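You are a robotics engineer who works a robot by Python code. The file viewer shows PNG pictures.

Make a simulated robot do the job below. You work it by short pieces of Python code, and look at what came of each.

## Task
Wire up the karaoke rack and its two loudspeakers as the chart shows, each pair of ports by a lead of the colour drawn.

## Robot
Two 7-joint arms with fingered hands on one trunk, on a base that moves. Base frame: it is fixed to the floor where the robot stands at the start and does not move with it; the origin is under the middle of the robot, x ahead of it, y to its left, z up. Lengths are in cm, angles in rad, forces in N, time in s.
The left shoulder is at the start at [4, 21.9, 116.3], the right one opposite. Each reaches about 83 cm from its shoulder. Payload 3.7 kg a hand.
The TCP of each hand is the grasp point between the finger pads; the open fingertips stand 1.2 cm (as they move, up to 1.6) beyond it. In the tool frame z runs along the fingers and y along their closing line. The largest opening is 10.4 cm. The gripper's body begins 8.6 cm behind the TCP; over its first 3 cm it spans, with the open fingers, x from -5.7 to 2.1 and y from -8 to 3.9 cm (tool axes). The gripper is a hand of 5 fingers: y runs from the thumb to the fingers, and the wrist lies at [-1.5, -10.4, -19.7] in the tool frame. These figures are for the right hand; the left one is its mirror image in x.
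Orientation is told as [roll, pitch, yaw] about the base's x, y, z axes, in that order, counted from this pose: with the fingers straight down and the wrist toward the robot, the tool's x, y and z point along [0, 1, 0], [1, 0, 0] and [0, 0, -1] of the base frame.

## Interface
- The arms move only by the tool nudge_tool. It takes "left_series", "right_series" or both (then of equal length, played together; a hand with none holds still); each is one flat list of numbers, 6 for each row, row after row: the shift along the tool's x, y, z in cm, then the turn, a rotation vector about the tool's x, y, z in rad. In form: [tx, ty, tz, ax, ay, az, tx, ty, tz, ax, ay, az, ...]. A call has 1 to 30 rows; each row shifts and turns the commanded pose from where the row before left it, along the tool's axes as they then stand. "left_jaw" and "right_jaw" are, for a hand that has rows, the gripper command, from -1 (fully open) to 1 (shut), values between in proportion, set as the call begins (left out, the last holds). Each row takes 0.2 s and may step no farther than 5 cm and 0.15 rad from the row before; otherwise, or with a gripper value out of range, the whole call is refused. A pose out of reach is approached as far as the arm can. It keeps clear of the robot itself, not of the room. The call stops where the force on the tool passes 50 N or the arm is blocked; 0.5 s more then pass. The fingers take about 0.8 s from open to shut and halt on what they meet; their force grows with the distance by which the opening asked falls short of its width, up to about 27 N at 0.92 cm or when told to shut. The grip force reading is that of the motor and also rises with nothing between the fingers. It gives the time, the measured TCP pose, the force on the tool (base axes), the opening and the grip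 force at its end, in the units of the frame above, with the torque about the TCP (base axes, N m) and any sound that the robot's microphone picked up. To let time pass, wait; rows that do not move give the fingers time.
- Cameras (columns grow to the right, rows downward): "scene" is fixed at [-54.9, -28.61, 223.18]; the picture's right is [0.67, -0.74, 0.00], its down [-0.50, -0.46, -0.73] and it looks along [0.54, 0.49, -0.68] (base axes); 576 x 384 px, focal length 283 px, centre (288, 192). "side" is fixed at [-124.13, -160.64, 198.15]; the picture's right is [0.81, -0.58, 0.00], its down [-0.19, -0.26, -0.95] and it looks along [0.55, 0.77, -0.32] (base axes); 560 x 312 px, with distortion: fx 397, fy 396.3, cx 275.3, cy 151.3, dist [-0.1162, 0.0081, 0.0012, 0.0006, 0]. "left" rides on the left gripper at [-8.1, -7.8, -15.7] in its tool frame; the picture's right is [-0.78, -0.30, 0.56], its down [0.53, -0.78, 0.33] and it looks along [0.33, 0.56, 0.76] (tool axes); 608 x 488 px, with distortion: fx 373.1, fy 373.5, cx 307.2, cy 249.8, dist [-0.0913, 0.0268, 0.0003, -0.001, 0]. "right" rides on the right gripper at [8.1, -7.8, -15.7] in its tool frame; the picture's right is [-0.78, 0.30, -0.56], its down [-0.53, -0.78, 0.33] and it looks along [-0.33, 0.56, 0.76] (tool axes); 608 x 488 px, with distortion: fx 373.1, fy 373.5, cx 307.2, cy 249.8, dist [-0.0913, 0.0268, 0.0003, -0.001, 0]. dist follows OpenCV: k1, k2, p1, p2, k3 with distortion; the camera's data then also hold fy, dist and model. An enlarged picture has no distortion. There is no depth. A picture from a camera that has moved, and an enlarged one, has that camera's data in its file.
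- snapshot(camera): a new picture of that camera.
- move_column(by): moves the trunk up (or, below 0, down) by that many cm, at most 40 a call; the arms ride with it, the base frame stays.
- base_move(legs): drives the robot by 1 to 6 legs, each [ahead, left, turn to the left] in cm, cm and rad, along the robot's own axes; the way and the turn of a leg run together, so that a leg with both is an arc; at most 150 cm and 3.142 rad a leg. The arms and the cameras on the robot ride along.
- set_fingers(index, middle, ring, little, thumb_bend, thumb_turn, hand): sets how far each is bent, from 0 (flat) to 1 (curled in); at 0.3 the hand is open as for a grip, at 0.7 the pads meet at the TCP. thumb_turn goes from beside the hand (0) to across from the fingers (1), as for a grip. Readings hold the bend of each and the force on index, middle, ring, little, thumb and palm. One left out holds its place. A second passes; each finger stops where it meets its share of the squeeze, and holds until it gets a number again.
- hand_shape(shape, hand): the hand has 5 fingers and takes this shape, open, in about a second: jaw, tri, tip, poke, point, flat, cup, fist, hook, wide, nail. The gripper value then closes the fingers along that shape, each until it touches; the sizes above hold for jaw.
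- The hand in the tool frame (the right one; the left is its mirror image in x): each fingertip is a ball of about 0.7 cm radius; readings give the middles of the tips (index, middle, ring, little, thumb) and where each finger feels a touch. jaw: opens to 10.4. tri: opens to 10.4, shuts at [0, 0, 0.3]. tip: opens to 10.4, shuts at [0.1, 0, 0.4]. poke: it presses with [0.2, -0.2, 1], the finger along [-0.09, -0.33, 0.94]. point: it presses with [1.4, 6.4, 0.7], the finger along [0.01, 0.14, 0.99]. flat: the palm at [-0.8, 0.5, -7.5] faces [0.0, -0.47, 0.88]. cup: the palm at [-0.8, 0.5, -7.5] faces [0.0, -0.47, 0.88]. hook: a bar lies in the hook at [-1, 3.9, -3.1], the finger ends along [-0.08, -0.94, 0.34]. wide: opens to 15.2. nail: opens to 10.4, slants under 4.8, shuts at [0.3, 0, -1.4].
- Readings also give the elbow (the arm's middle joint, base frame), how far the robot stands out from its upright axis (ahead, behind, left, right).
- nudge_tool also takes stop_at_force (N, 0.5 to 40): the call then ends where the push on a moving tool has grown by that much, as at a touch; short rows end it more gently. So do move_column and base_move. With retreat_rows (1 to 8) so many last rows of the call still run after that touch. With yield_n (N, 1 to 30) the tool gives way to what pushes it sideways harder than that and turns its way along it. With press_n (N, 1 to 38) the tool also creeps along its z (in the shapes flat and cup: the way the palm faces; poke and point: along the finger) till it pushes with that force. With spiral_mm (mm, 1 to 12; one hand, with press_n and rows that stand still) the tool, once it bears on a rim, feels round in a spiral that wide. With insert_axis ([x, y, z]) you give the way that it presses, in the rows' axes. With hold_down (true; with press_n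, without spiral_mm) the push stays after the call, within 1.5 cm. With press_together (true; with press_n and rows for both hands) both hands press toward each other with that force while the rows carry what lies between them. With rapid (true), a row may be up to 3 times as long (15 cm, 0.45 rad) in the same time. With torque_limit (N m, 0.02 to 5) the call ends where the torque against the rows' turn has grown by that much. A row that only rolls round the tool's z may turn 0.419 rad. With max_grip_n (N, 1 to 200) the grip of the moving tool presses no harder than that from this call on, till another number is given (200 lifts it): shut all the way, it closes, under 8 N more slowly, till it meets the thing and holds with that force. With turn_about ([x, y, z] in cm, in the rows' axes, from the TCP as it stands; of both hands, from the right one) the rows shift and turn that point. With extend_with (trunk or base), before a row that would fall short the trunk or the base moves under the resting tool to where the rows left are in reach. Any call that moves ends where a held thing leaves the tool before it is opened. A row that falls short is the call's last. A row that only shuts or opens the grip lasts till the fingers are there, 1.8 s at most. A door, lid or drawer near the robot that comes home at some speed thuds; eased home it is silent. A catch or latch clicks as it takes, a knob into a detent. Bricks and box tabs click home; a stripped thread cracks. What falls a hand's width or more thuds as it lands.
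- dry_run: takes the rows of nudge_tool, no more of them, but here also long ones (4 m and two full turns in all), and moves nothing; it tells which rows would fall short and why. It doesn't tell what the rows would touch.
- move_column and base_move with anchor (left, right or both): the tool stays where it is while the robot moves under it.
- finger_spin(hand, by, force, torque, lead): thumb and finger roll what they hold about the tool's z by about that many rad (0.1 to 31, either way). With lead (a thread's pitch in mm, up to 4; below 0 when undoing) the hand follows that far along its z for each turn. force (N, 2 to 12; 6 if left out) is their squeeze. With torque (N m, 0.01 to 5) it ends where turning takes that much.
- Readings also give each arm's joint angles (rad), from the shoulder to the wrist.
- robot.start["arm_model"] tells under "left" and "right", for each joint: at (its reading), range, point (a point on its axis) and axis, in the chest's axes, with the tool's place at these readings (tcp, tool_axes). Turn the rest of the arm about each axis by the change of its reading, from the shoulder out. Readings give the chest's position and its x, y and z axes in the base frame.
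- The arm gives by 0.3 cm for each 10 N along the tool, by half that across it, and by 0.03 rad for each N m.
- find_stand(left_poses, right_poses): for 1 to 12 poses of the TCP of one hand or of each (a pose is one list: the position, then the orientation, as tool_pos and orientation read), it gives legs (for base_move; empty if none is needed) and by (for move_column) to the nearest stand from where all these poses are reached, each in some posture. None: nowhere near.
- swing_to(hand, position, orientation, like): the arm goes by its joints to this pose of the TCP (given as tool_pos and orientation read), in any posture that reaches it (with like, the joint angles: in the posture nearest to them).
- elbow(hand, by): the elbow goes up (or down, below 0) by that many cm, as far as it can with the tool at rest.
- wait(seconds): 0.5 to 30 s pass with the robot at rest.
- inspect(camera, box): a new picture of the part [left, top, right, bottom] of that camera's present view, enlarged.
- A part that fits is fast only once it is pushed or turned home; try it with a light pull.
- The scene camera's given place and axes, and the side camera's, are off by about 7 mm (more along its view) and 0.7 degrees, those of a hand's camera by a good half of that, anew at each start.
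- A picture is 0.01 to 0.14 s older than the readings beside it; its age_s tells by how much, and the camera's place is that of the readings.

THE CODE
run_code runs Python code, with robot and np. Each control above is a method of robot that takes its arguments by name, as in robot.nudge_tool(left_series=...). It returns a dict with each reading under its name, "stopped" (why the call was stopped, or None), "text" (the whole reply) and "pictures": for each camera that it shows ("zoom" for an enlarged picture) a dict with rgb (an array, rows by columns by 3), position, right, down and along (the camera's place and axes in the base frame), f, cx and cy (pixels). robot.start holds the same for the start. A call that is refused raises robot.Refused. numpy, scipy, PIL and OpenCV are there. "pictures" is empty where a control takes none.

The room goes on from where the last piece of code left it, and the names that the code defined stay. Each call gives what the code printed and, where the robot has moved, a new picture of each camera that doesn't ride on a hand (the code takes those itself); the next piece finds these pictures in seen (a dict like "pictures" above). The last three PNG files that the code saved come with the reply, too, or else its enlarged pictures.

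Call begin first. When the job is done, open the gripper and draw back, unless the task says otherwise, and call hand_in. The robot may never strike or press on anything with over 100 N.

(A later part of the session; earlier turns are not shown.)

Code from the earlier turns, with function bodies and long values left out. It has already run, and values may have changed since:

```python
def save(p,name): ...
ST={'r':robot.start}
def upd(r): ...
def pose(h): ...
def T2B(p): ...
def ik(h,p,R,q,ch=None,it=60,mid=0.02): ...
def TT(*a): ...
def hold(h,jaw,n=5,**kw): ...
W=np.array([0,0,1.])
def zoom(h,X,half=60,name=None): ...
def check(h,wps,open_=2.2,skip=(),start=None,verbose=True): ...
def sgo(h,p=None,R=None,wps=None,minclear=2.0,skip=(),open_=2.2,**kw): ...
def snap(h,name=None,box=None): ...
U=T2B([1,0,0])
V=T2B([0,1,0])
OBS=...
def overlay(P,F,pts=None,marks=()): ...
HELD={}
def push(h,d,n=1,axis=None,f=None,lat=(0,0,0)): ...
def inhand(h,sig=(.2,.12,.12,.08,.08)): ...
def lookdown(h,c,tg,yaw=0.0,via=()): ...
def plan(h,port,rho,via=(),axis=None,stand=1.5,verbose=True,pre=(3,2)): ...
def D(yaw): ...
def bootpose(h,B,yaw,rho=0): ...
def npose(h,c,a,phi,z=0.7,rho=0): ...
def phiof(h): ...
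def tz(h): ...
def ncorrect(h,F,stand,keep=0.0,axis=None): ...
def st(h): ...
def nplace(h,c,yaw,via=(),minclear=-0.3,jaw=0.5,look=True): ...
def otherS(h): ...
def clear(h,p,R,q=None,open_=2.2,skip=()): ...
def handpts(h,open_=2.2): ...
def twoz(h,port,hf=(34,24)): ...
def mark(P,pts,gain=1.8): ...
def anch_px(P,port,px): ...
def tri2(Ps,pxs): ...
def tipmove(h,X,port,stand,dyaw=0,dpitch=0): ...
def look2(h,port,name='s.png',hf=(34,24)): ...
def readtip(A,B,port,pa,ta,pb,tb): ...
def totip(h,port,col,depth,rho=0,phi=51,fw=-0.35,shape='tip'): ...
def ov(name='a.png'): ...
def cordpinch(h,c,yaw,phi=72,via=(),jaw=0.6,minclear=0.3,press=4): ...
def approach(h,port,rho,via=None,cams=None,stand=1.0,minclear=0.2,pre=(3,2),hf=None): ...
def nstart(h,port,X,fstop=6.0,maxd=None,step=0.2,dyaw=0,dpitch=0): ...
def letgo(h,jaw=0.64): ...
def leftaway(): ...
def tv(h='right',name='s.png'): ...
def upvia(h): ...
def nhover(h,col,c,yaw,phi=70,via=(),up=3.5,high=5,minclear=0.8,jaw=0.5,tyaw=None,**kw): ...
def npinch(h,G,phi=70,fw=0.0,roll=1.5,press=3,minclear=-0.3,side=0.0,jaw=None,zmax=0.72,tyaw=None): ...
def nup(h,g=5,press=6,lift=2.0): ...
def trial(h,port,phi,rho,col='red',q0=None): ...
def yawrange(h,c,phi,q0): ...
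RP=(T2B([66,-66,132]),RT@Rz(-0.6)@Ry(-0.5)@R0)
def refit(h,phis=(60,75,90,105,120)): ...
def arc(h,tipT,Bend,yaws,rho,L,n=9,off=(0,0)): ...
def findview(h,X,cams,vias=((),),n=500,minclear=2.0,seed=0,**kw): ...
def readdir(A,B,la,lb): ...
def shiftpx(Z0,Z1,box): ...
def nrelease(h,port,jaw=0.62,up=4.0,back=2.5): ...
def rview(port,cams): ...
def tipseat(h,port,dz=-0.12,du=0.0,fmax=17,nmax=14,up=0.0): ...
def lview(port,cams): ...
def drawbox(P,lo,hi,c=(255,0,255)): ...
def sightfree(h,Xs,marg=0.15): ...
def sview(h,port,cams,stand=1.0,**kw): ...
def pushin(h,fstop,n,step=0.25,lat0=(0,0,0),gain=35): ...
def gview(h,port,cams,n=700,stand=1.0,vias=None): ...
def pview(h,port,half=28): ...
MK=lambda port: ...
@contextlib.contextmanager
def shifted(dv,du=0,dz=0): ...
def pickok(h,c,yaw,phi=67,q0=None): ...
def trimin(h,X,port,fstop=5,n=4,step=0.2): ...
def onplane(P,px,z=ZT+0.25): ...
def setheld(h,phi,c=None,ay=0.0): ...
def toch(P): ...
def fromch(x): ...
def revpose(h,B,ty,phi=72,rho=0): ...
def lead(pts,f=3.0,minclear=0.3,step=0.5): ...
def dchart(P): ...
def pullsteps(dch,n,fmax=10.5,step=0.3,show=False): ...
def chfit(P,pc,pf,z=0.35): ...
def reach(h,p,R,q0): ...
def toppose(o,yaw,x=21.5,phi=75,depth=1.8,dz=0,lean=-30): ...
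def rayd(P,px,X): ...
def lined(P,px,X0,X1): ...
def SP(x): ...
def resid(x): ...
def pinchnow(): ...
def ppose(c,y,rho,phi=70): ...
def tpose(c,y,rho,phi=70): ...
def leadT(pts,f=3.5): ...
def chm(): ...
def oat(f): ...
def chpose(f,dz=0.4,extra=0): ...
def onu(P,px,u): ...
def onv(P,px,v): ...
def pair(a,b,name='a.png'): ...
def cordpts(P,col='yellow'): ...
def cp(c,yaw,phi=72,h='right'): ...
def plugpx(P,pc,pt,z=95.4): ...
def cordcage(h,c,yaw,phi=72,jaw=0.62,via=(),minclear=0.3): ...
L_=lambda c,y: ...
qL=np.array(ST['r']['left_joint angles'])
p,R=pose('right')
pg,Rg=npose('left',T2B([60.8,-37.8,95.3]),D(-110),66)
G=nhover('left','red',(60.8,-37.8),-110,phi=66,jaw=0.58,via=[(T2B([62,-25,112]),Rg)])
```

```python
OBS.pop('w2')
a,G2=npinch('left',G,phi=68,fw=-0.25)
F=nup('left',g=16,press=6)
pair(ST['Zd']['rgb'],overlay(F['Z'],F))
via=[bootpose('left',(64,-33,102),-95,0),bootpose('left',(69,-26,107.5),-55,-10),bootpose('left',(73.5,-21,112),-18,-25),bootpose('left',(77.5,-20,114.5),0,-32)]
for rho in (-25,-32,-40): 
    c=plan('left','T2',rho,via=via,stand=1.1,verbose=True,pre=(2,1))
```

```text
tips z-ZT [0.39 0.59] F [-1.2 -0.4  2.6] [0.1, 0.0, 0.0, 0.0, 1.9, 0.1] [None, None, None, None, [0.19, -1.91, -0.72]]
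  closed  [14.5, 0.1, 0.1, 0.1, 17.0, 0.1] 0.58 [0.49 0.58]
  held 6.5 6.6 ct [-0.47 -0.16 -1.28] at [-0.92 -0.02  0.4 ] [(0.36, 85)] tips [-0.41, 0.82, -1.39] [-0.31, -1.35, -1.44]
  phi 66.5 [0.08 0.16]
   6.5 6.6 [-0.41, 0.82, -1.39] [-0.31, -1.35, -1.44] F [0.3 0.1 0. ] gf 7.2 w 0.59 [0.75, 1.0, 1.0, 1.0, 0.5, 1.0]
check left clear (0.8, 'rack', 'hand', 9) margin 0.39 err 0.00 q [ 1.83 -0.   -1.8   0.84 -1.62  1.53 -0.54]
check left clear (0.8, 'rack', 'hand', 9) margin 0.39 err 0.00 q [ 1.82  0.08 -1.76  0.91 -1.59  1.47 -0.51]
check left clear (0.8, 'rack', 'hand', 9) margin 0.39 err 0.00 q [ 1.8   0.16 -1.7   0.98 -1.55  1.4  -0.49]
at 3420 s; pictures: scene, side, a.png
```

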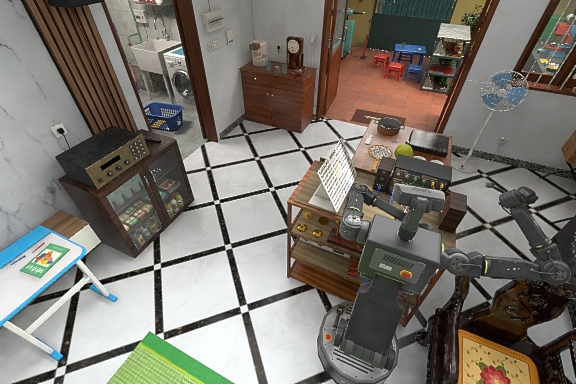

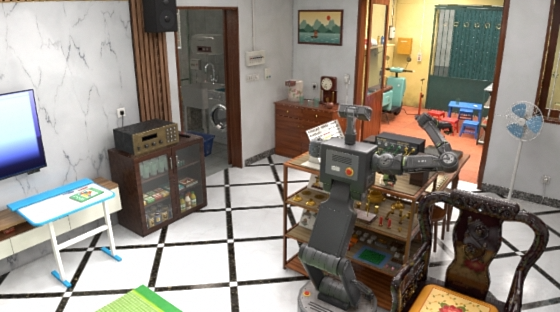

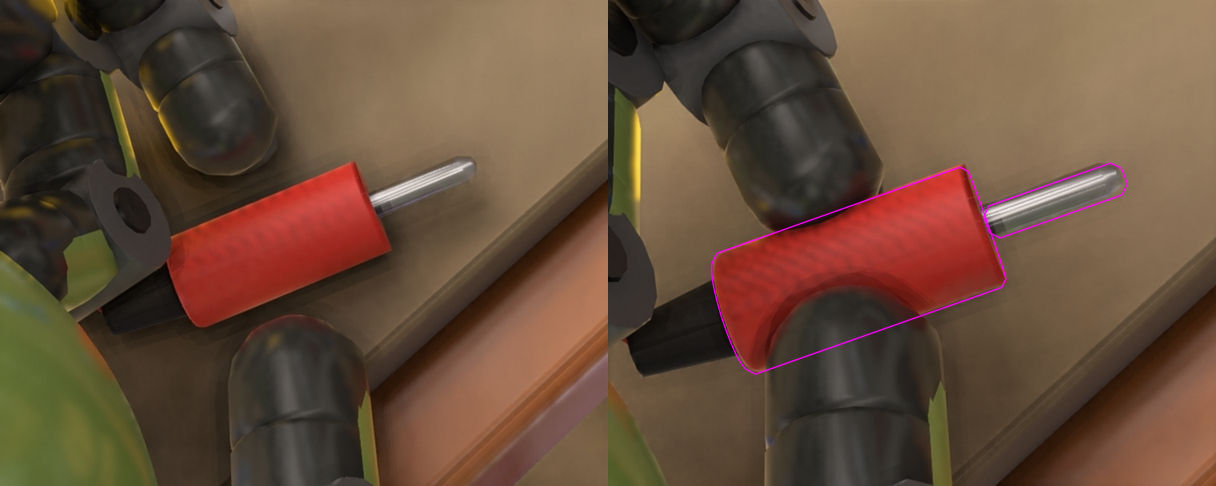

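```python
via[-1]=bootpose('left',(77.5,-20,114.5),0,-35)
sgo('left',wps=via,minclear=0.5,skip=('tips',),open_=1.3,step=0.8,astep=0.05,stop_at_force=4); upd(robot.wait(seconds=0.5)); st('left')
F=inhand('left',sig=(.1,.08,.08,.05,.05)); print(phiof('left'))
pair(snap('left')['rgb'],overlay(F['Z'],F))
```

```text
left t=3434.2 stop: None uvz [ 79.77 -20.6  113.11] F(uvz) [-0.16  0.15 -0.6 ] w 0.59 gf 7.5 q [ 1.72  0.3  -1.4   1.49 -1.77  1.75 -0.18]
   6.2 6.3 [-0.41, 0.82, -1.39] [-0.31, -1.35, -1.44] F [-0.4  0.1 -0.2] gf 7.0 w 0.59 [0.75, 1.0, 1.0, 1.0, 0.5, 1.0]
  held 6.2 6.3 ct [-0.37 -0.08 -1.13] at [-0.9   0.01  0.44] [(0.49, 84)] tips [-0.41, 0.82, -1.39] [-0.31, -1.35, -1.44]
63.82138881237208
at 3435 s; pictures: scene, side, a.png
```

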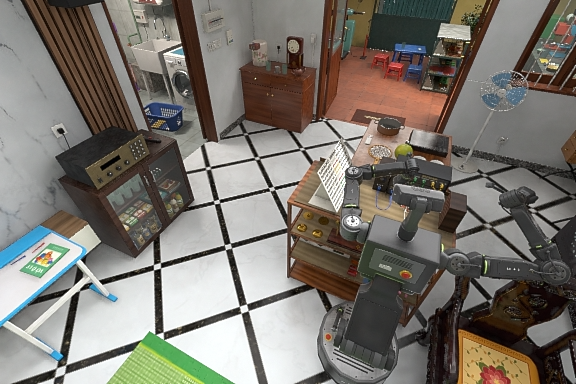

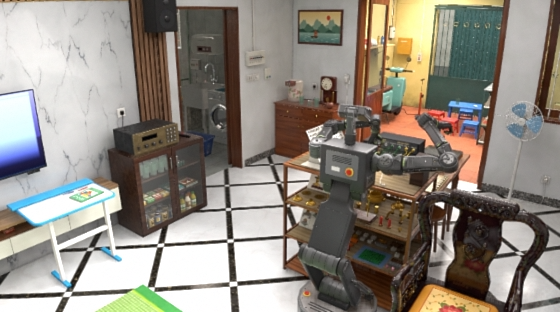

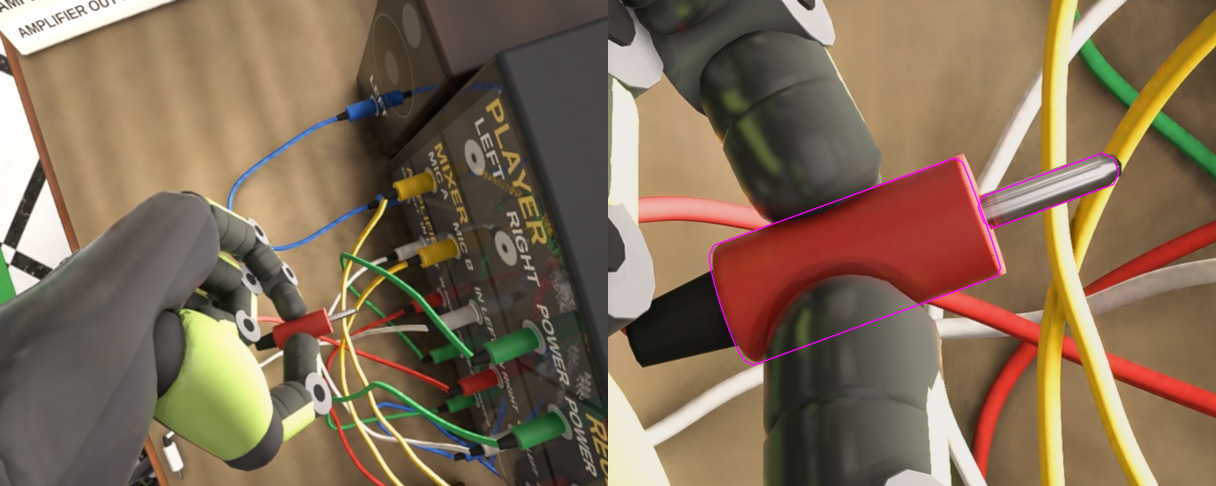

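```python
col,ct,at=HELD['left']; at2=np.array([-0.91,0,0.42]); HELD['left']=(col,np.array([-0.46,-0.16,-1.3]),at2/np.linalg.norm(at2))
wps,c=plan('left','T2',-35,stand=1.1,pre=(2,1.0))
sgo('left',wps=wps,minclear=0.2,skip=('tips',),open_=1.3,step=0.7,astep=0.05,stop_at_force=4); upd(robot.wait(seconds=0.5)); st('left')
ok=sview('right','T2',[[80,-44,128],[78,-46,126],[76,-44,126],[82,-42,130],[74,-42,124]],n=1200)
A,B=look2('left','T2',hf=(40,26))
```

```text
check left clear (0.8, 'rack', 'hand', 2) margin 0.47 err 0.00 q [ 1.81  0.12 -1.7   0.98 -1.63  1.45 -0.48]
left t=3438.4 stop: None uvz [ 87.53 -20.8  110.98] F(uvz) [ 0.15  0.16 -0.4 ] w 0.59 gf 6.8 q [ 1.69  0.19 -1.45  1.15 -1.85  1.61 -0.39]
   6.1 6.4 [-0.41, 0.82, -1.39] [-0.31, -1.35, -1.44] F [-0.2  0.1 -0.1] gf 6.9 w 0.59 [0.75, 1.0, 1.0, 1.0, 0.5, 1.0]
  candidates 34
  cam [ 80.62 -43.09 133.35] tcp [ 80.24 -32.66 117.72]
T2 None
at 3443 s; pictures: scene, side, s.png
```

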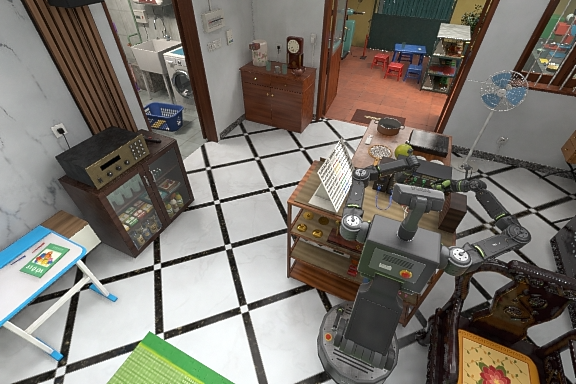

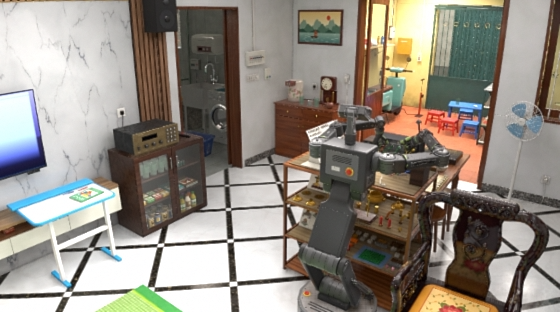

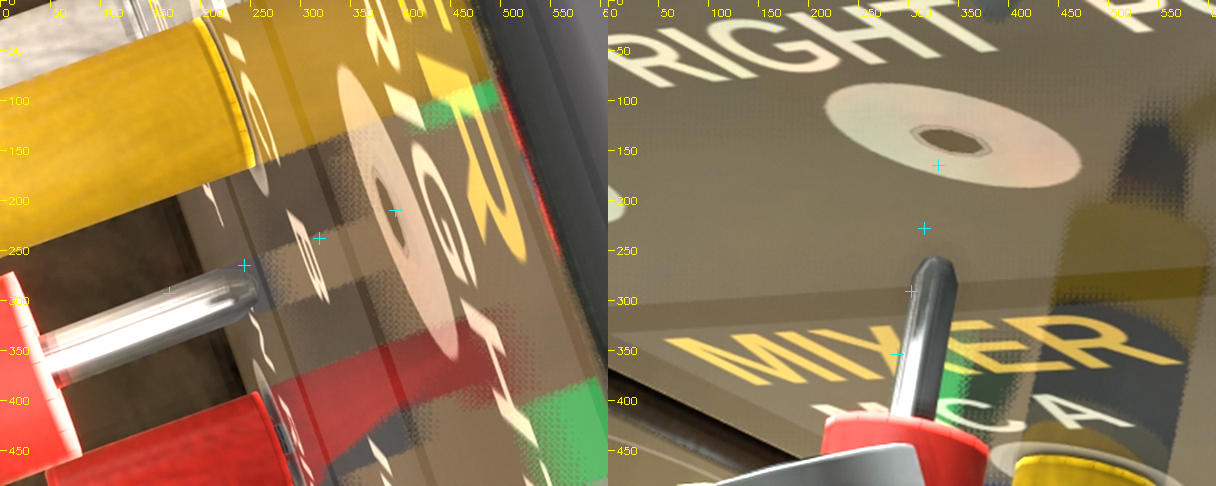

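```python
X=readtip(A,B,'T2',(392,214),(254,287),(343,141),(329,261))
y,pt=readdir(A,B,[(50,361),(254,287)],[(305,415),(329,261)])
```

```text
tip-port [-0.97 -0.13  0.01] [0.001, 0.001] pinch->tip yaw 0.4 pitch -3.3
  dir yaw 0.7 pitch 3.5 (planes 58 deg apart)
at 3443 s; pictures: none, as the robot has not moved
```

```python
r=tipmove('left',X,'T2',0.45,-0.5,-2.0); st('left')
A,B=look2('left','T2',hf=(36,22))
```

```text
4.9 5.3 [-0.41, 0.82, -1.39] [-0.31, -1.35, -1.44] F [-0.5 -0.2  0. ] gf 7.4 w 0.58 [0.75, 1.0, 1.0, 1.0, 0.5, 1.0]
None None
at 3444 s; pictures: scene, side, s.png
```

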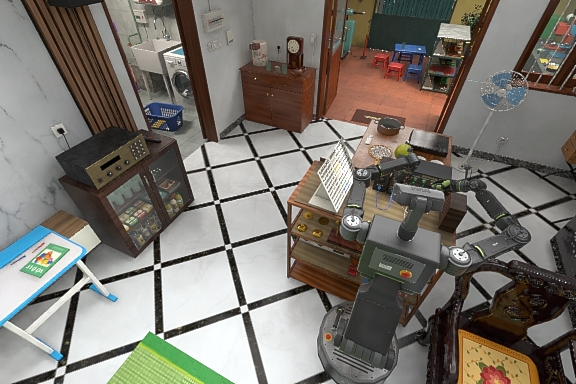

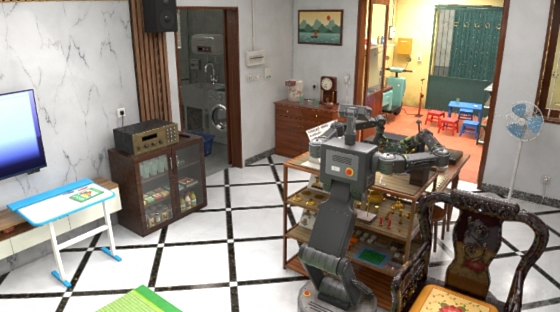

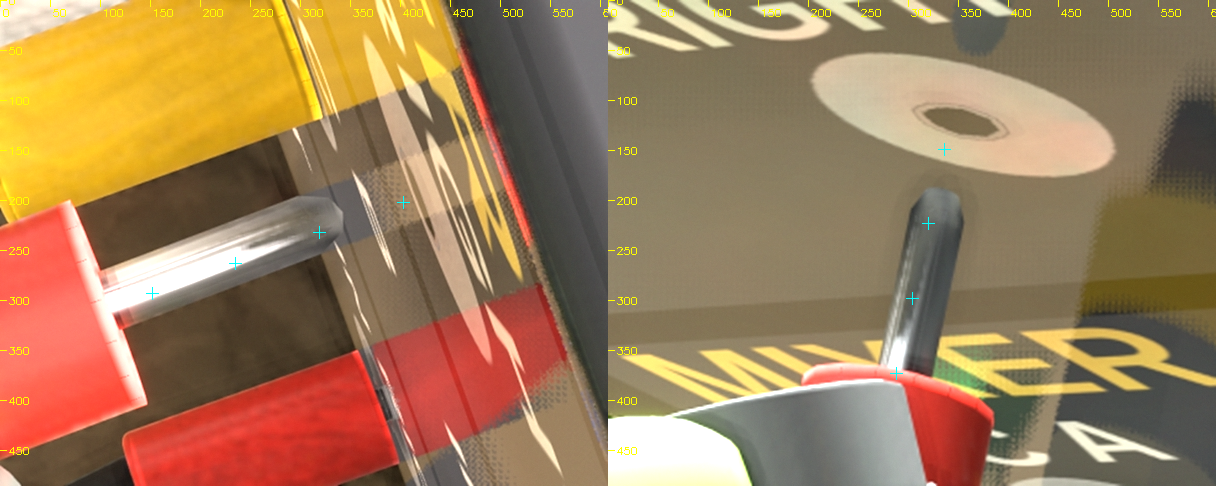

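```python
X=readtip(A,B,'T2',(424,199),(339,215),(352,121),(333,192))
y,pt=readdir(A,B,[(112,299),(339,215)],[(299,368),(333,192)])
r=trimin('left',X,'T2',fstop=5,n=4,step=0.18)
A,B=look2('left','T2',hf=(44,30))
```

```text
tip-port [-0.47  0.07 -0.03] [0.008, 0.008] pinch->tip yaw -0.0 pitch -6.0
  dir yaw 0.5 pitch 1.0 (planes 59 deg apart)
  trim [ 0.   -0.07  0.03] 0.47
  push 0.35  uvz [ 88.33 -20.56 111.27] F [-0.2  0.   0.2] T [-0.01 -0.04  0.03] fing 4.9 5.2  
  push 0.18  uvz [ 88.57 -20.67 111.19] F [0.1 0.2 0.2] T [0.01 0.01 0.  ] fing 6.0 6.1  
  push 0.18  uvz [ 88.71 -20.6  111.1 ] F [-1.1 -0.2 -0.3] T [-0.05 -0.02 -0.01] fing 6.2 6.3  
  push 0.18  uvz [ 88.93 -20.49 110.98] F [-2.3  0.8 -1.6] T [-0.06  0.03  0.08] fing 14.4 10.2  
  push 0.18  uvz [ 88.92 -20.43 110.93] F [-3.4  0.5 -1.2] T [-0.06  0.05  0.07] fing 16.1 13.1  
   16.1 13.1 [-1.0, 0.93, -1.27] [-0.27, -1.31, -1.42] F [-3.4  0.5 -1.2] gf 16.1 w 0.51 [0.74, 1.0, 1.0, 1.0, 0.5, 1.0]
None T2
at 3450 s; pictures: scene, side, s.png
```

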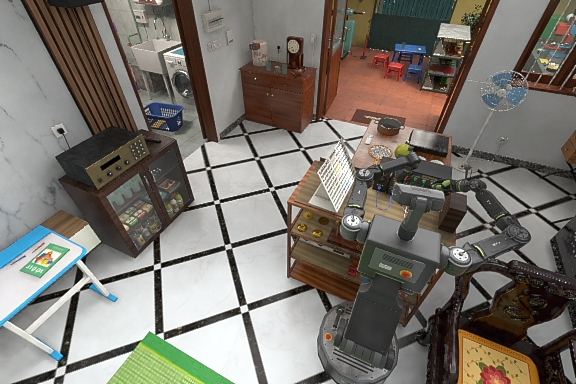

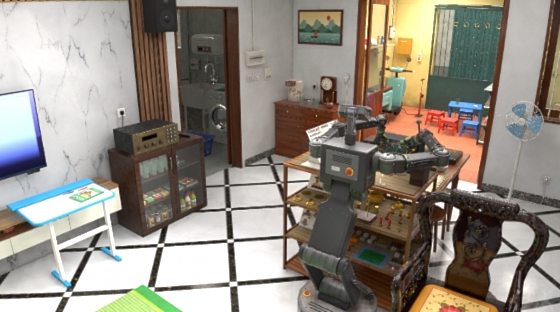

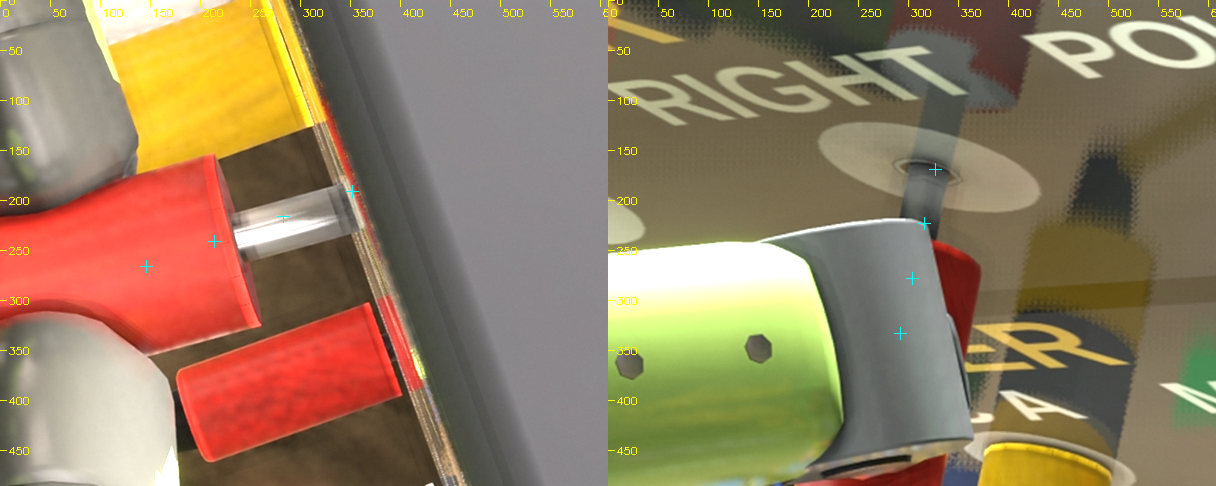

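```python
r=upd(robot.wait(seconds=0.5)); st('left'); print(r['left_touch'])
A,B=look2('left','T2',hf=(80,60))
```

```text
   6.0 7.2 [-0.42, 0.78, -1.42] [-0.37, -1.32, -1.49] F [ 0.3 -1.   0.2] gf 7.1 w 0.58 [0.75, 1.0, 1.0, 1.0, 0.5, 1.0]
[[-0.35, 0.29, -1.08], None, None, None, [-0.37, -0.82, -1.21]]
None None
at 3451 s; pictures: scene, side, s.png
```

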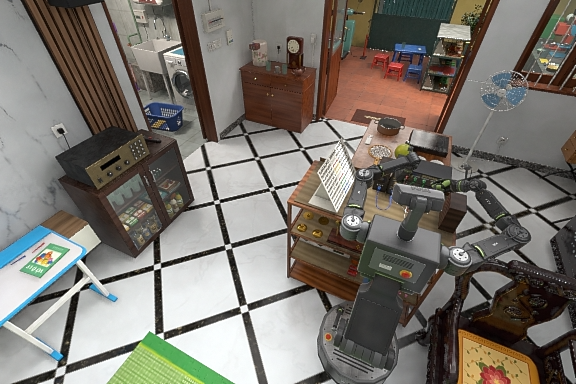

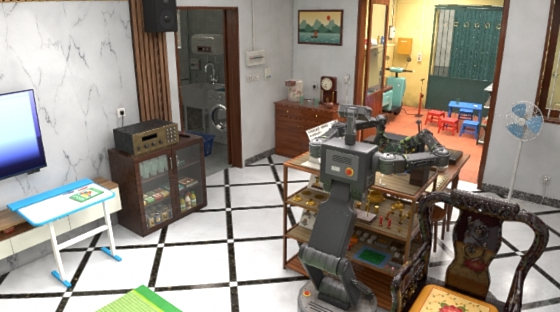

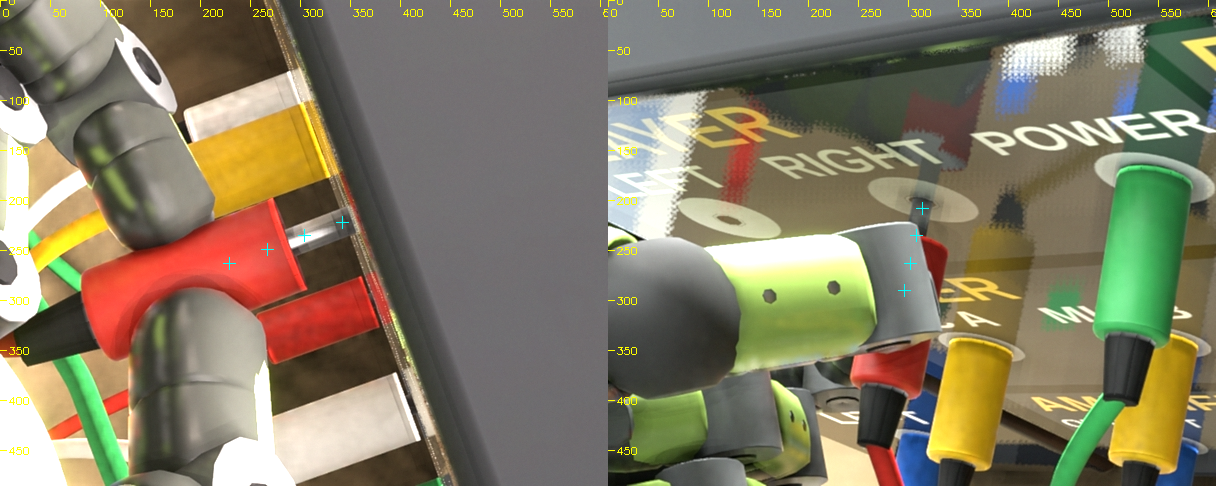

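```python
r=pushin('left',13,8,step=0.2,lat0=-V*0.04)
A,B=look2('left','T2',hf=(50,40))
```

```text
push 0.20  uvz [ 89.26 -20.42 111.07] F [-2.7  0.2 -0.9] T [0.01 0.02 0.01] fing 14.7 13.3  
  push 0.20  uvz [ 89.32 -20.61 111.25] F [-4.3  0.3  0.2] T [ 0.02 -0.01  0.02] fing 13.9 13.8  
  push 0.20  uvz [ 89.52 -20.66 111.14] F [-6.5  0.   1. ] T [-0.02 -0.09  0.07] fing 13.9 14.1  
  push 0.20  uvz [ 89.51 -20.6  111.23] F [-8.7  1.  -0.4] T [-0.   -0.1   0.06] fing 15.1 14.2  
  push 0.20  uvz [ 89.74 -20.59 111.2 ] F [-10.3   1.   -0.1] T [-0.03 -0.1   0.09] fing 15.4 14.4  
  push 0.20  uvz [ 89.86 -20.63 111.21] F [-8.6  0.2  1.1] T [ 0.03 -0.1   0.06] fing 15.0 15.1  
  push 0.20  uvz [ 90.03 -20.59 111.19] F [-9.4  0.4  1.5] T [ 0.02 -0.12  0.01] fing 14.8 15.1 ['heard: snap'] 
   14.8 15.1 [-0.43, 0.81, -1.34] [-0.37, -1.2, -1.45] F [-9.4  0.4  1.5] gf 15.7 w 0.44 [0.75, 1.0, 1.0, 1.0, 0.5, 1.0]
None None
at 3458 s; pictures: scene, side, s.png
```

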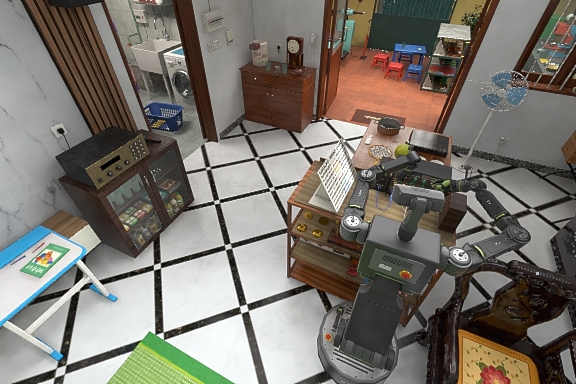

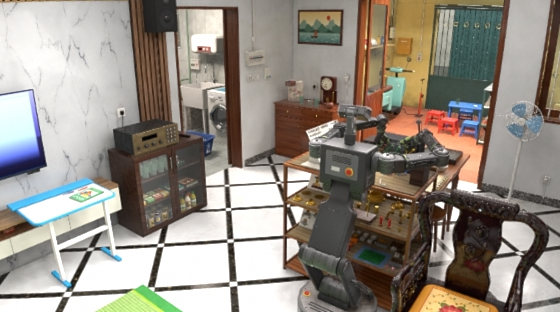

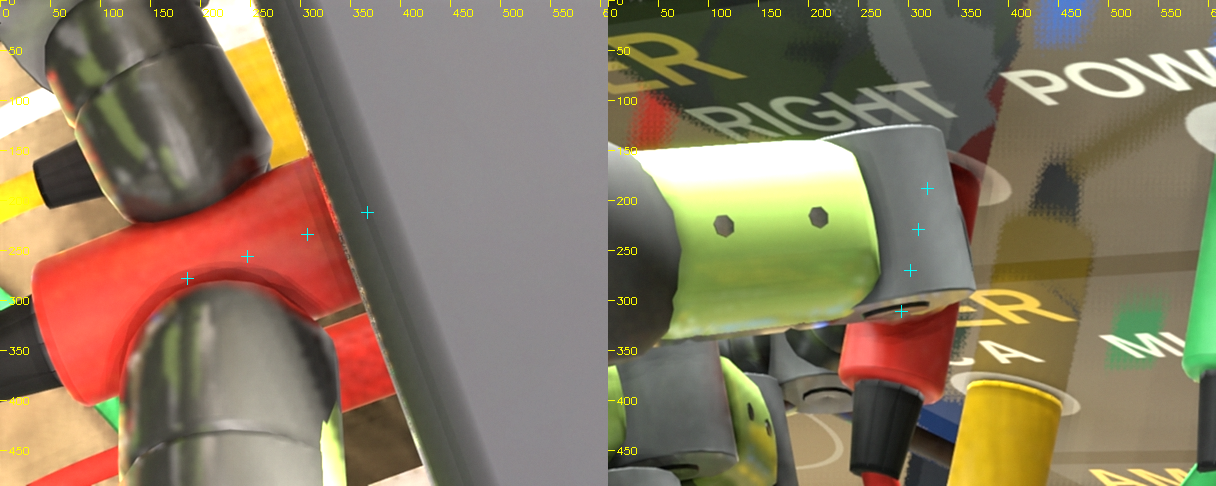

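```python
r=push('left',0.1)
p,R=pose('right'); sgo('right',p+W*6-V*10-U*5,R,skip=('tips',))
nrelease('left','T2',jaw=0.64)
Pl,Pr=ov()
Pl2=lookdown('left',[58,-6,128.],[84,-12,102],0.1); save(zoom('left',T2B([84,-24,105]),170),'c.png')
```

```text
push 0.10  uvz [ 90.04 -20.6  111.19] F [-11.3   0.9   1.1] T [ 0.01 -0.12  0.06] fing 15.3 15.0  
right t=3460.4 stop: None uvz [ 75.21 -42.48 123.87] F(uvz) [ 0.18 -0.79 -0.3 ] w 2.36 gf 0.0 q [ 1.73  1.1  -1.4   1.55 -0.87  1.13 -2.19]
  pull test 2.2 N 14.4
at 3477 s; pictures: scene, side, a.png, c.png
```

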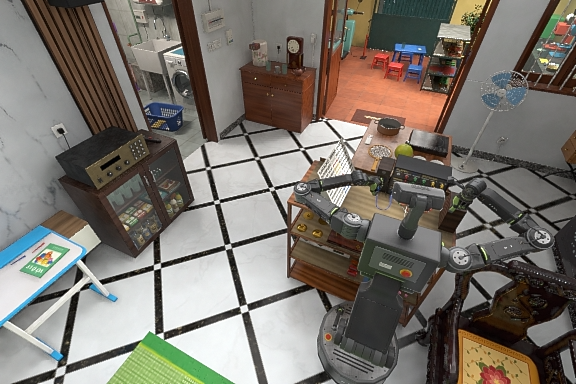

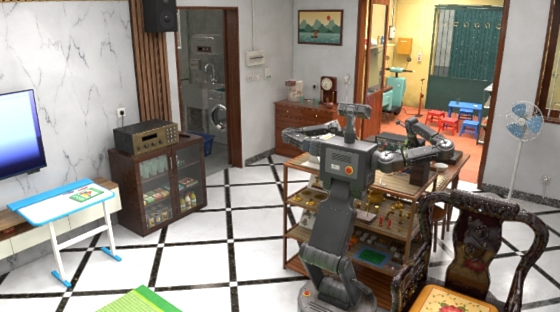

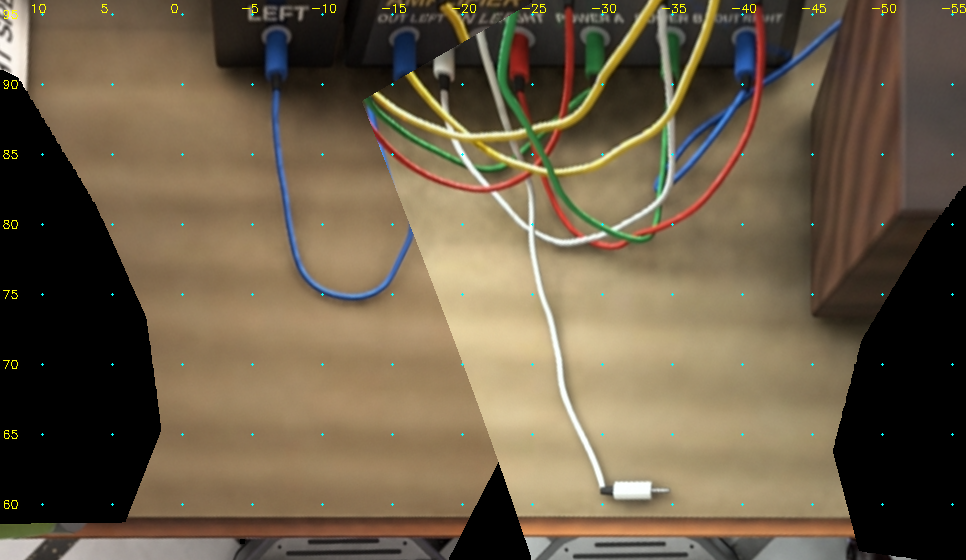

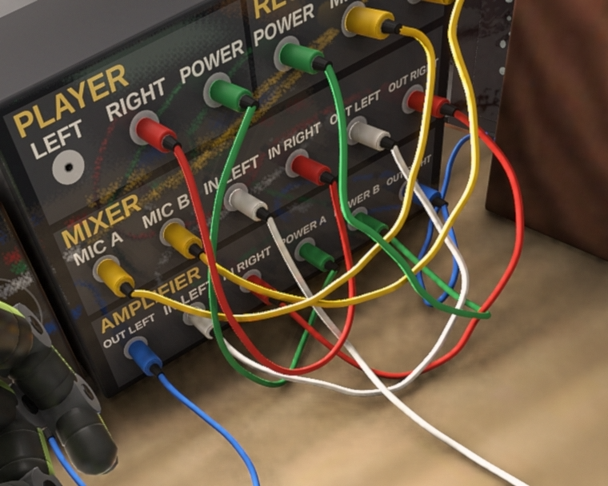

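```python
sgo('right',*RP)
pg,Rg=npose('left',T2B([61,-32.2,95.3]),D(-90),65)
G=nhover('left','white',(61,-32.2),-90,phi=65,jaw=0.58,via=[(T2B([62,-22,112]),Rg)])
```

```text
right t=3478.9 stop: None uvz [ 65.99 -66.23 131.78] F(uvz) [-0.1   0.03  0.6 ] w 2.36 gf 0.1 q [ 2.28  1.4  -1.45  2.16 -2.15  1.8  -2.1 ]
white c [ 60.96 -32.26  95.3 ] yaw -90.7 pitch 2.8 r 0.600 L 2.610 [(0.54, 103)]
at 3483 s; pictures: scene, side, 4126_zoom.png
```

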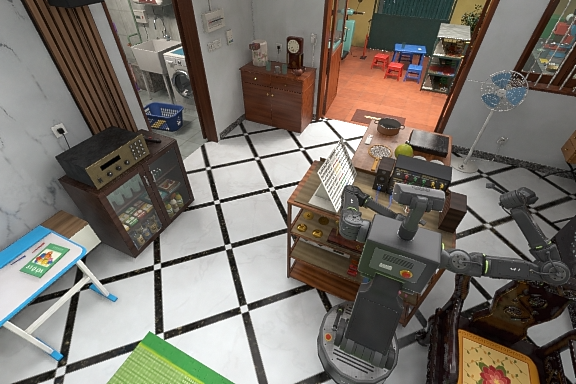

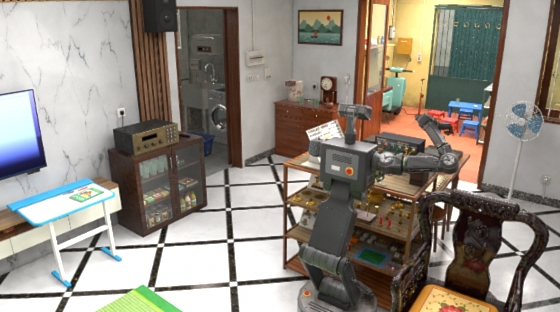

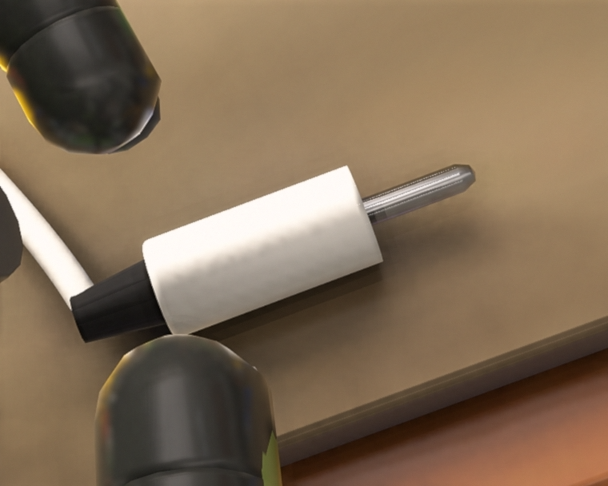

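```python
a,G2=npinch('left',G,phi=65,fw=-0.25)
F=nup('left',g=16,press=6)
pair(ST['Zd']['rgb'],overlay(F['Z'],F))
via=[bootpose('left',(64,-26,101),-80,0),bootpose('left',(68,-18,105),-45,-8),bootpose('left',(73,-14.5,111),-15,-18),bootpose('left',(77.5,-15,114.5),0,-22)]
for rho in (-12,-18,-24,-32): 
    c=plan('left','T1',rho,via=via,stand=1.1,verbose=True,pre=(2,1))
```

```text
tips z-ZT [0.57 0.51] F [0.5 0.2 4.7] [0.0, 0.1, 0.0, 0.0, 4.7, 0.0] [None, None, None, None, [0.23, -2.05, -0.79]]
  closed  [14.2, 0.1, 0.0, 0.0, 17.3, 0.0] 0.55 [0.37 0.43]
  held 6.3 6.2 ct [-0.52 -0.17 -1.35] at [-0.91 -0.01  0.41] [(0.51, 86)] tips [-0.35, 0.85, -1.29] [-0.39, -1.29, -1.6]
  phi 65.9 [0.02 0.18]
   6.3 6.2 [-0.35, 0.85, -1.29] [-0.39, -1.29, -1.6] F [ 0.4 -0.3 -0.5] gf 7.2 w 0.55 [0.75, 1.0, 1.0, 1.0, 0.5, 1.0]
check left clear (0.7, 'spkL', 'hand', 4) margin 0.28 err 0.00 q [ 1.86  0.03 -1.9   0.91 -1.71  1.6  -0.57]
check left clear (0.6, 'spkL', 'hand', 4) margin 0.28 err 0.00 q [ 1.86  0.09 -1.86  0.96 -1.68  1.56 -0.55]
check left clear (0.6, 'spkL', 'hand', 4) margin 0.28 err 0.00 q [ 1.85  0.15 -1.82  1.   -1.65  1.51 -0.53]
check left clear (0.6, 'spkL', 'hand', 4) margin 0.28 err 0.00 q [ 1.83  0.23 -1.76  1.05 -1.62  1.44 -0.52]
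at 3492 s; pictures: scene, side, a.png
```

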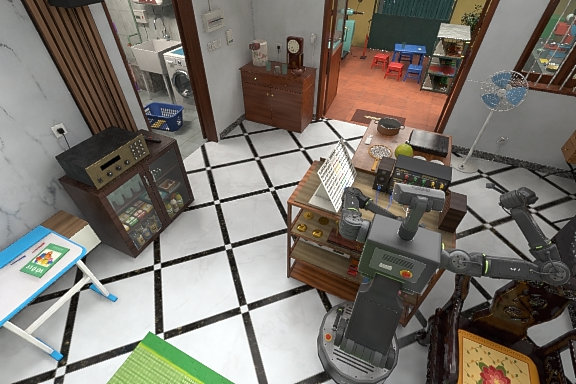

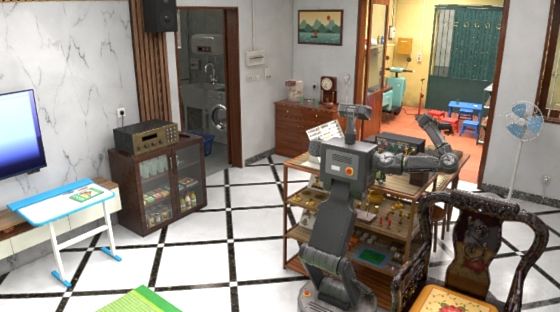

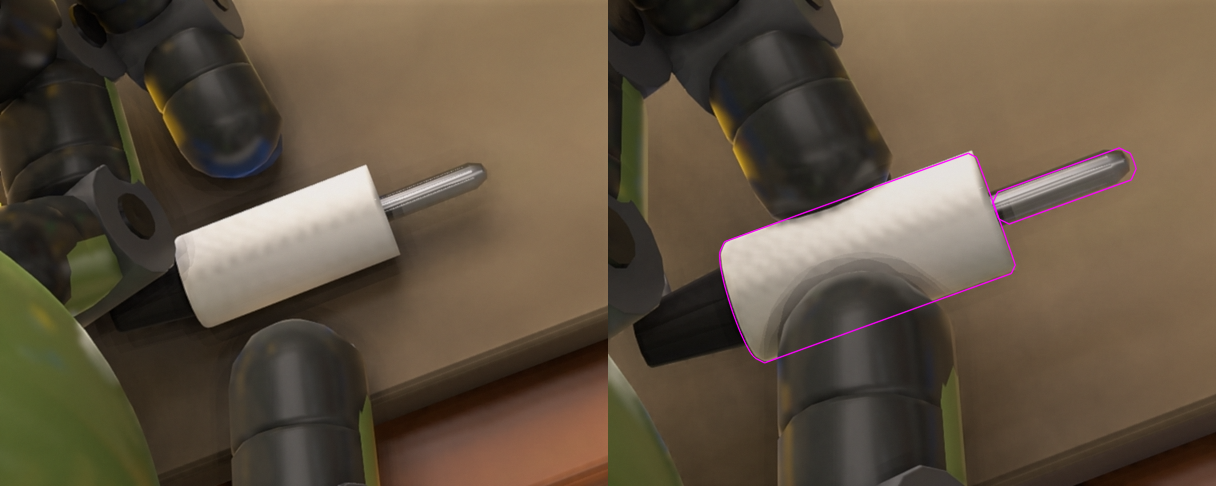

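```python
H0=HELD['left']
via[-1]=bootpose('left',(77.5,-15,114.5),0,-24)
sgo('left',wps=via,minclear=0.5,skip=('tips',),open_=1.3,step=0.8,astep=0.05,stop_at_force=4); upd(robot.wait(seconds=0.5)); st('left')
F=inhand('left',sig=(.08,.06,.06,.05,.04)); print(phiof('left'))
pair(snap('left')['rgb'],overlay(F['Z'],F))
```

```text
left t=3506.2 stop: None uvz [ 79.66 -15.55 113.07] F(uvz) [ 0.14  0.79 -0.2 ] w 0.55 gf 7.2 q [ 1.82  0.35 -1.57  1.54 -1.75  1.77 -0.23]
   5.7 6.0 [-0.35, 0.85, -1.29] [-0.26, -1.3, -1.56] F [ 0.1  0.5 -0. ] gf 7.1 w 0.55 [0.75, 1.0, 1.0, 1.0, 0.5, 1.0]
  held 5.7 6.0 ct [-0.48 -0.18 -1.3 ] at [-0.91 -0.02  0.41] [(0.44, 87)] tips [-0.35, 0.85, -1.29] [-0.26, -1.3, -1.56]
65.73689723938995
at 3507 s; pictures: scene, side, a.png
```

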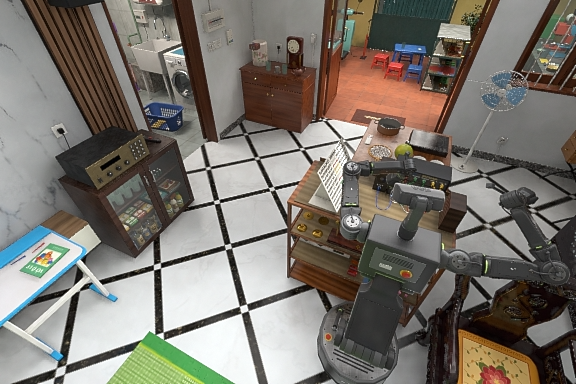

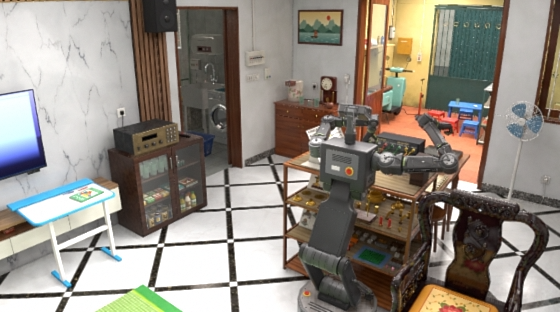

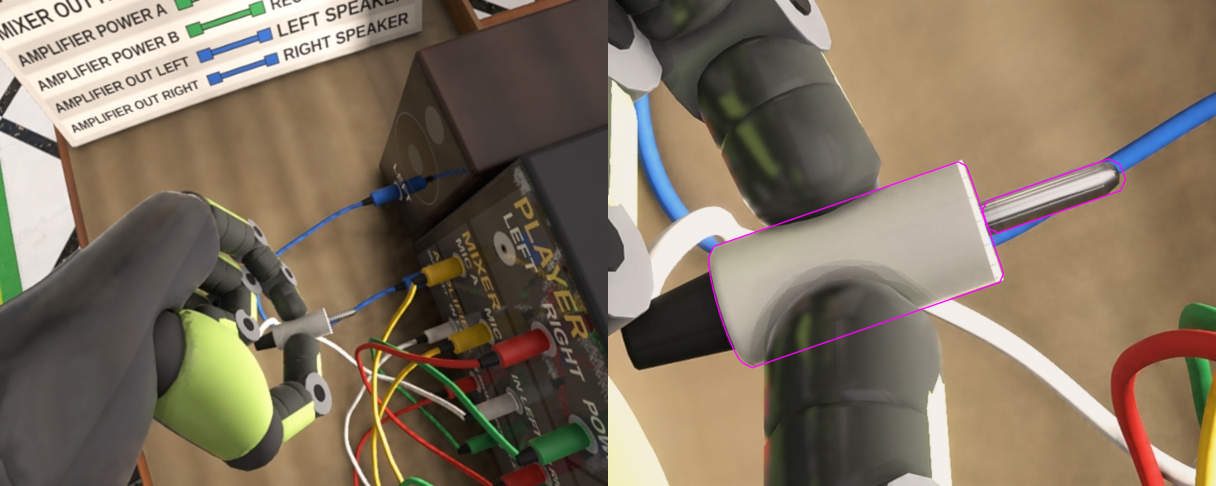

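```python
wps,c=plan('left','T1',-24,stand=1.1,pre=(2,1.0))
sgo('left',wps=wps,minclear=0.2,skip=('tips',),open_=1.3,step=0.7,astep=0.05,stop_at_force=4); upd(robot.wait(seconds=0.5)); st('left')
ok=sview('right','T1',[[80,-40,128],[78,-42,126],[76,-40,126],[82,-38,130],[74,-38,124]],n=1200)
A,B=look2('left','T1',hf=(40,26))
```

```text
check left clear (0.6, 'spkL', 'hand', 4) margin 0.41 err 0.00 q [ 1.84  0.14 -1.81  0.99 -1.66  1.52 -0.53]
left t=3510.4 stop: None uvz [ 87.64 -15.48 110.98] F(uvz) [ 0.18 -0.79  0.  ] w 0.55 gf 7.2 q [ 1.77  0.22 -1.62  1.16 -1.82  1.65 -0.44]
   5.7 5.9 [-0.35, 0.85, -1.29] [-0.26, -1.3, -1.56] F [-0.1 -0.  -0.2] gf 7.0 w 0.55 [0.75, 1.0, 1.0, 1.0, 0.5, 1.0]
  candidates 59
  cam [ 80.61 -35.7  130.93] tcp [ 79.14 -27.29 114.18]
None T1
at 3515 s; pictures: scene, side, s.png
```

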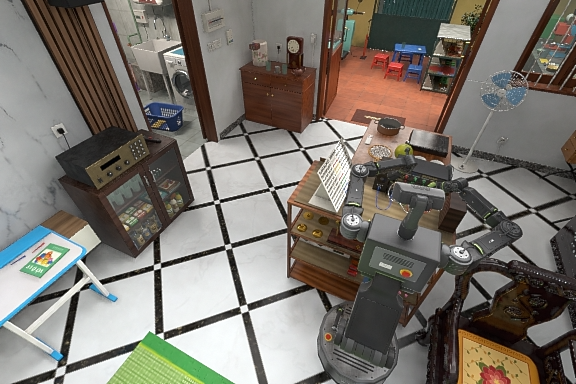

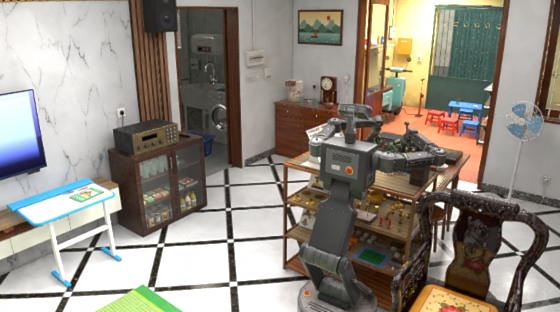

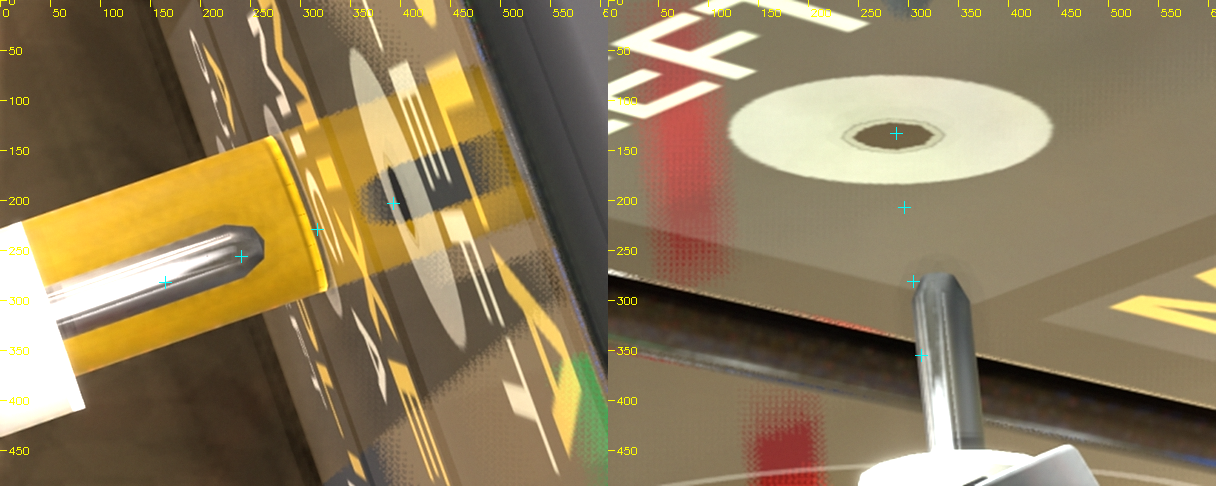

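```python
X=readtip(A,B,'T1',(403,198),(261,244),(286,136),(331,276))
y,pt=readdir(A,B,[(56,312),(261,244)],[(347,452),(331,276)])
```

```text
tip-port [-0.9   0.01 -0.24] [0.008, 0.008] pinch->tip yaw 0.3 pitch -6.6
  dir yaw -0.6 pitch -1.0 (planes 49 deg apart)
at 3515 s; pictures: none, as the robot has not moved
```

```python
r=tipmove('left',X,'T1',0.45,0.4,1.5); st('left')
A,B=look2('left','T1',hf=(36,22))
```

```text
5.7 5.9 [-0.35, 0.85, -1.29] [-0.26, -1.3, -1.56] F [-0.1  0.1 -0.1] gf 7.6 w 0.55 [0.75, 1.0, 1.0, 1.0, 0.5, 1.0]
None None
at 3517 s; pictures: scene, side, s.png
```

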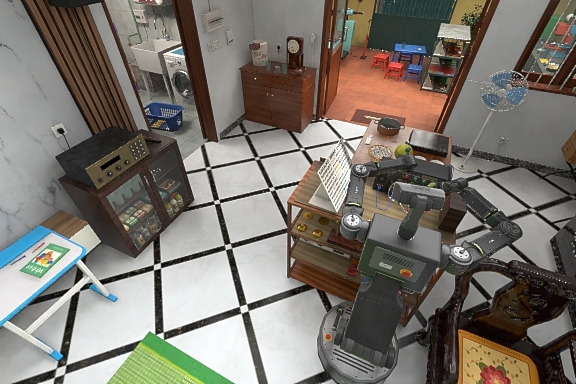

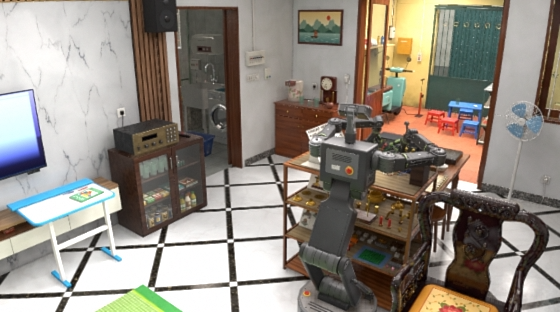

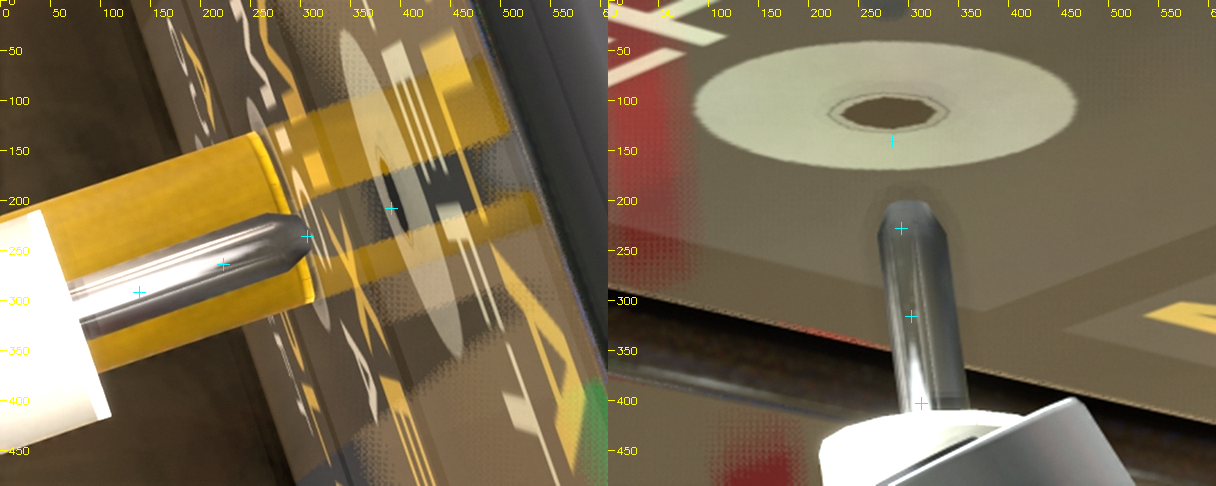

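```python
X=readtip(A,B,'T1',(396,196),(309,233),(281,113),(300,205))
r=trimin('left',X,'T1',fstop=5,n=4,step=0.18)
A,B=look2('left','T1',hf=(44,30))
```

```text
tip-port [-0.53 -0.04 -0.02] [0.003, 0.003] pinch->tip yaw 1.1 pitch -2.9
  trim [0.   0.04 0.02] 0.53
  push 0.41  uvz [ 88.35 -15.36 111.02] F [-0.2 -0.  -0.1] T [ 0.04 -0.    0.04] fing 5.7 5.8  
  push 0.18  uvz [ 88.62 -15.46 110.96] F [-0.2  0.2 -0.2] T [-0.02  0.01  0.03] fing 5.6 5.9  
  push 0.18  uvz [ 88.76 -15.57 110.9 ] F [ 0.4 -0.2 -0.2] T [0.04 0.02 0.03] fing 5.7 5.9  
  push 0.18  uvz [ 88.93 -15.39 111.05] F [-1.3 -0.  -0.3] T [ 0.02 -0.01  0.02] fing 5.8 6.2  
  push 0.18  uvz [ 88.87 -15.24 110.89] F [-2.6  1.  -0.5] T [-0.02  0.02  0.07] fing 13.8 12.1  
   13.8 12.1 [-0.74, 0.83, -1.26] [-0.19, -1.24, -1.63] F [-2.6  1.  -0.5] gf 16.0 w 0.54 [0.75, 1.0, 1.0, 1.0, 0.5, 1.0]
T1 T1
at 3522 s; pictures: scene, side, s.png
```

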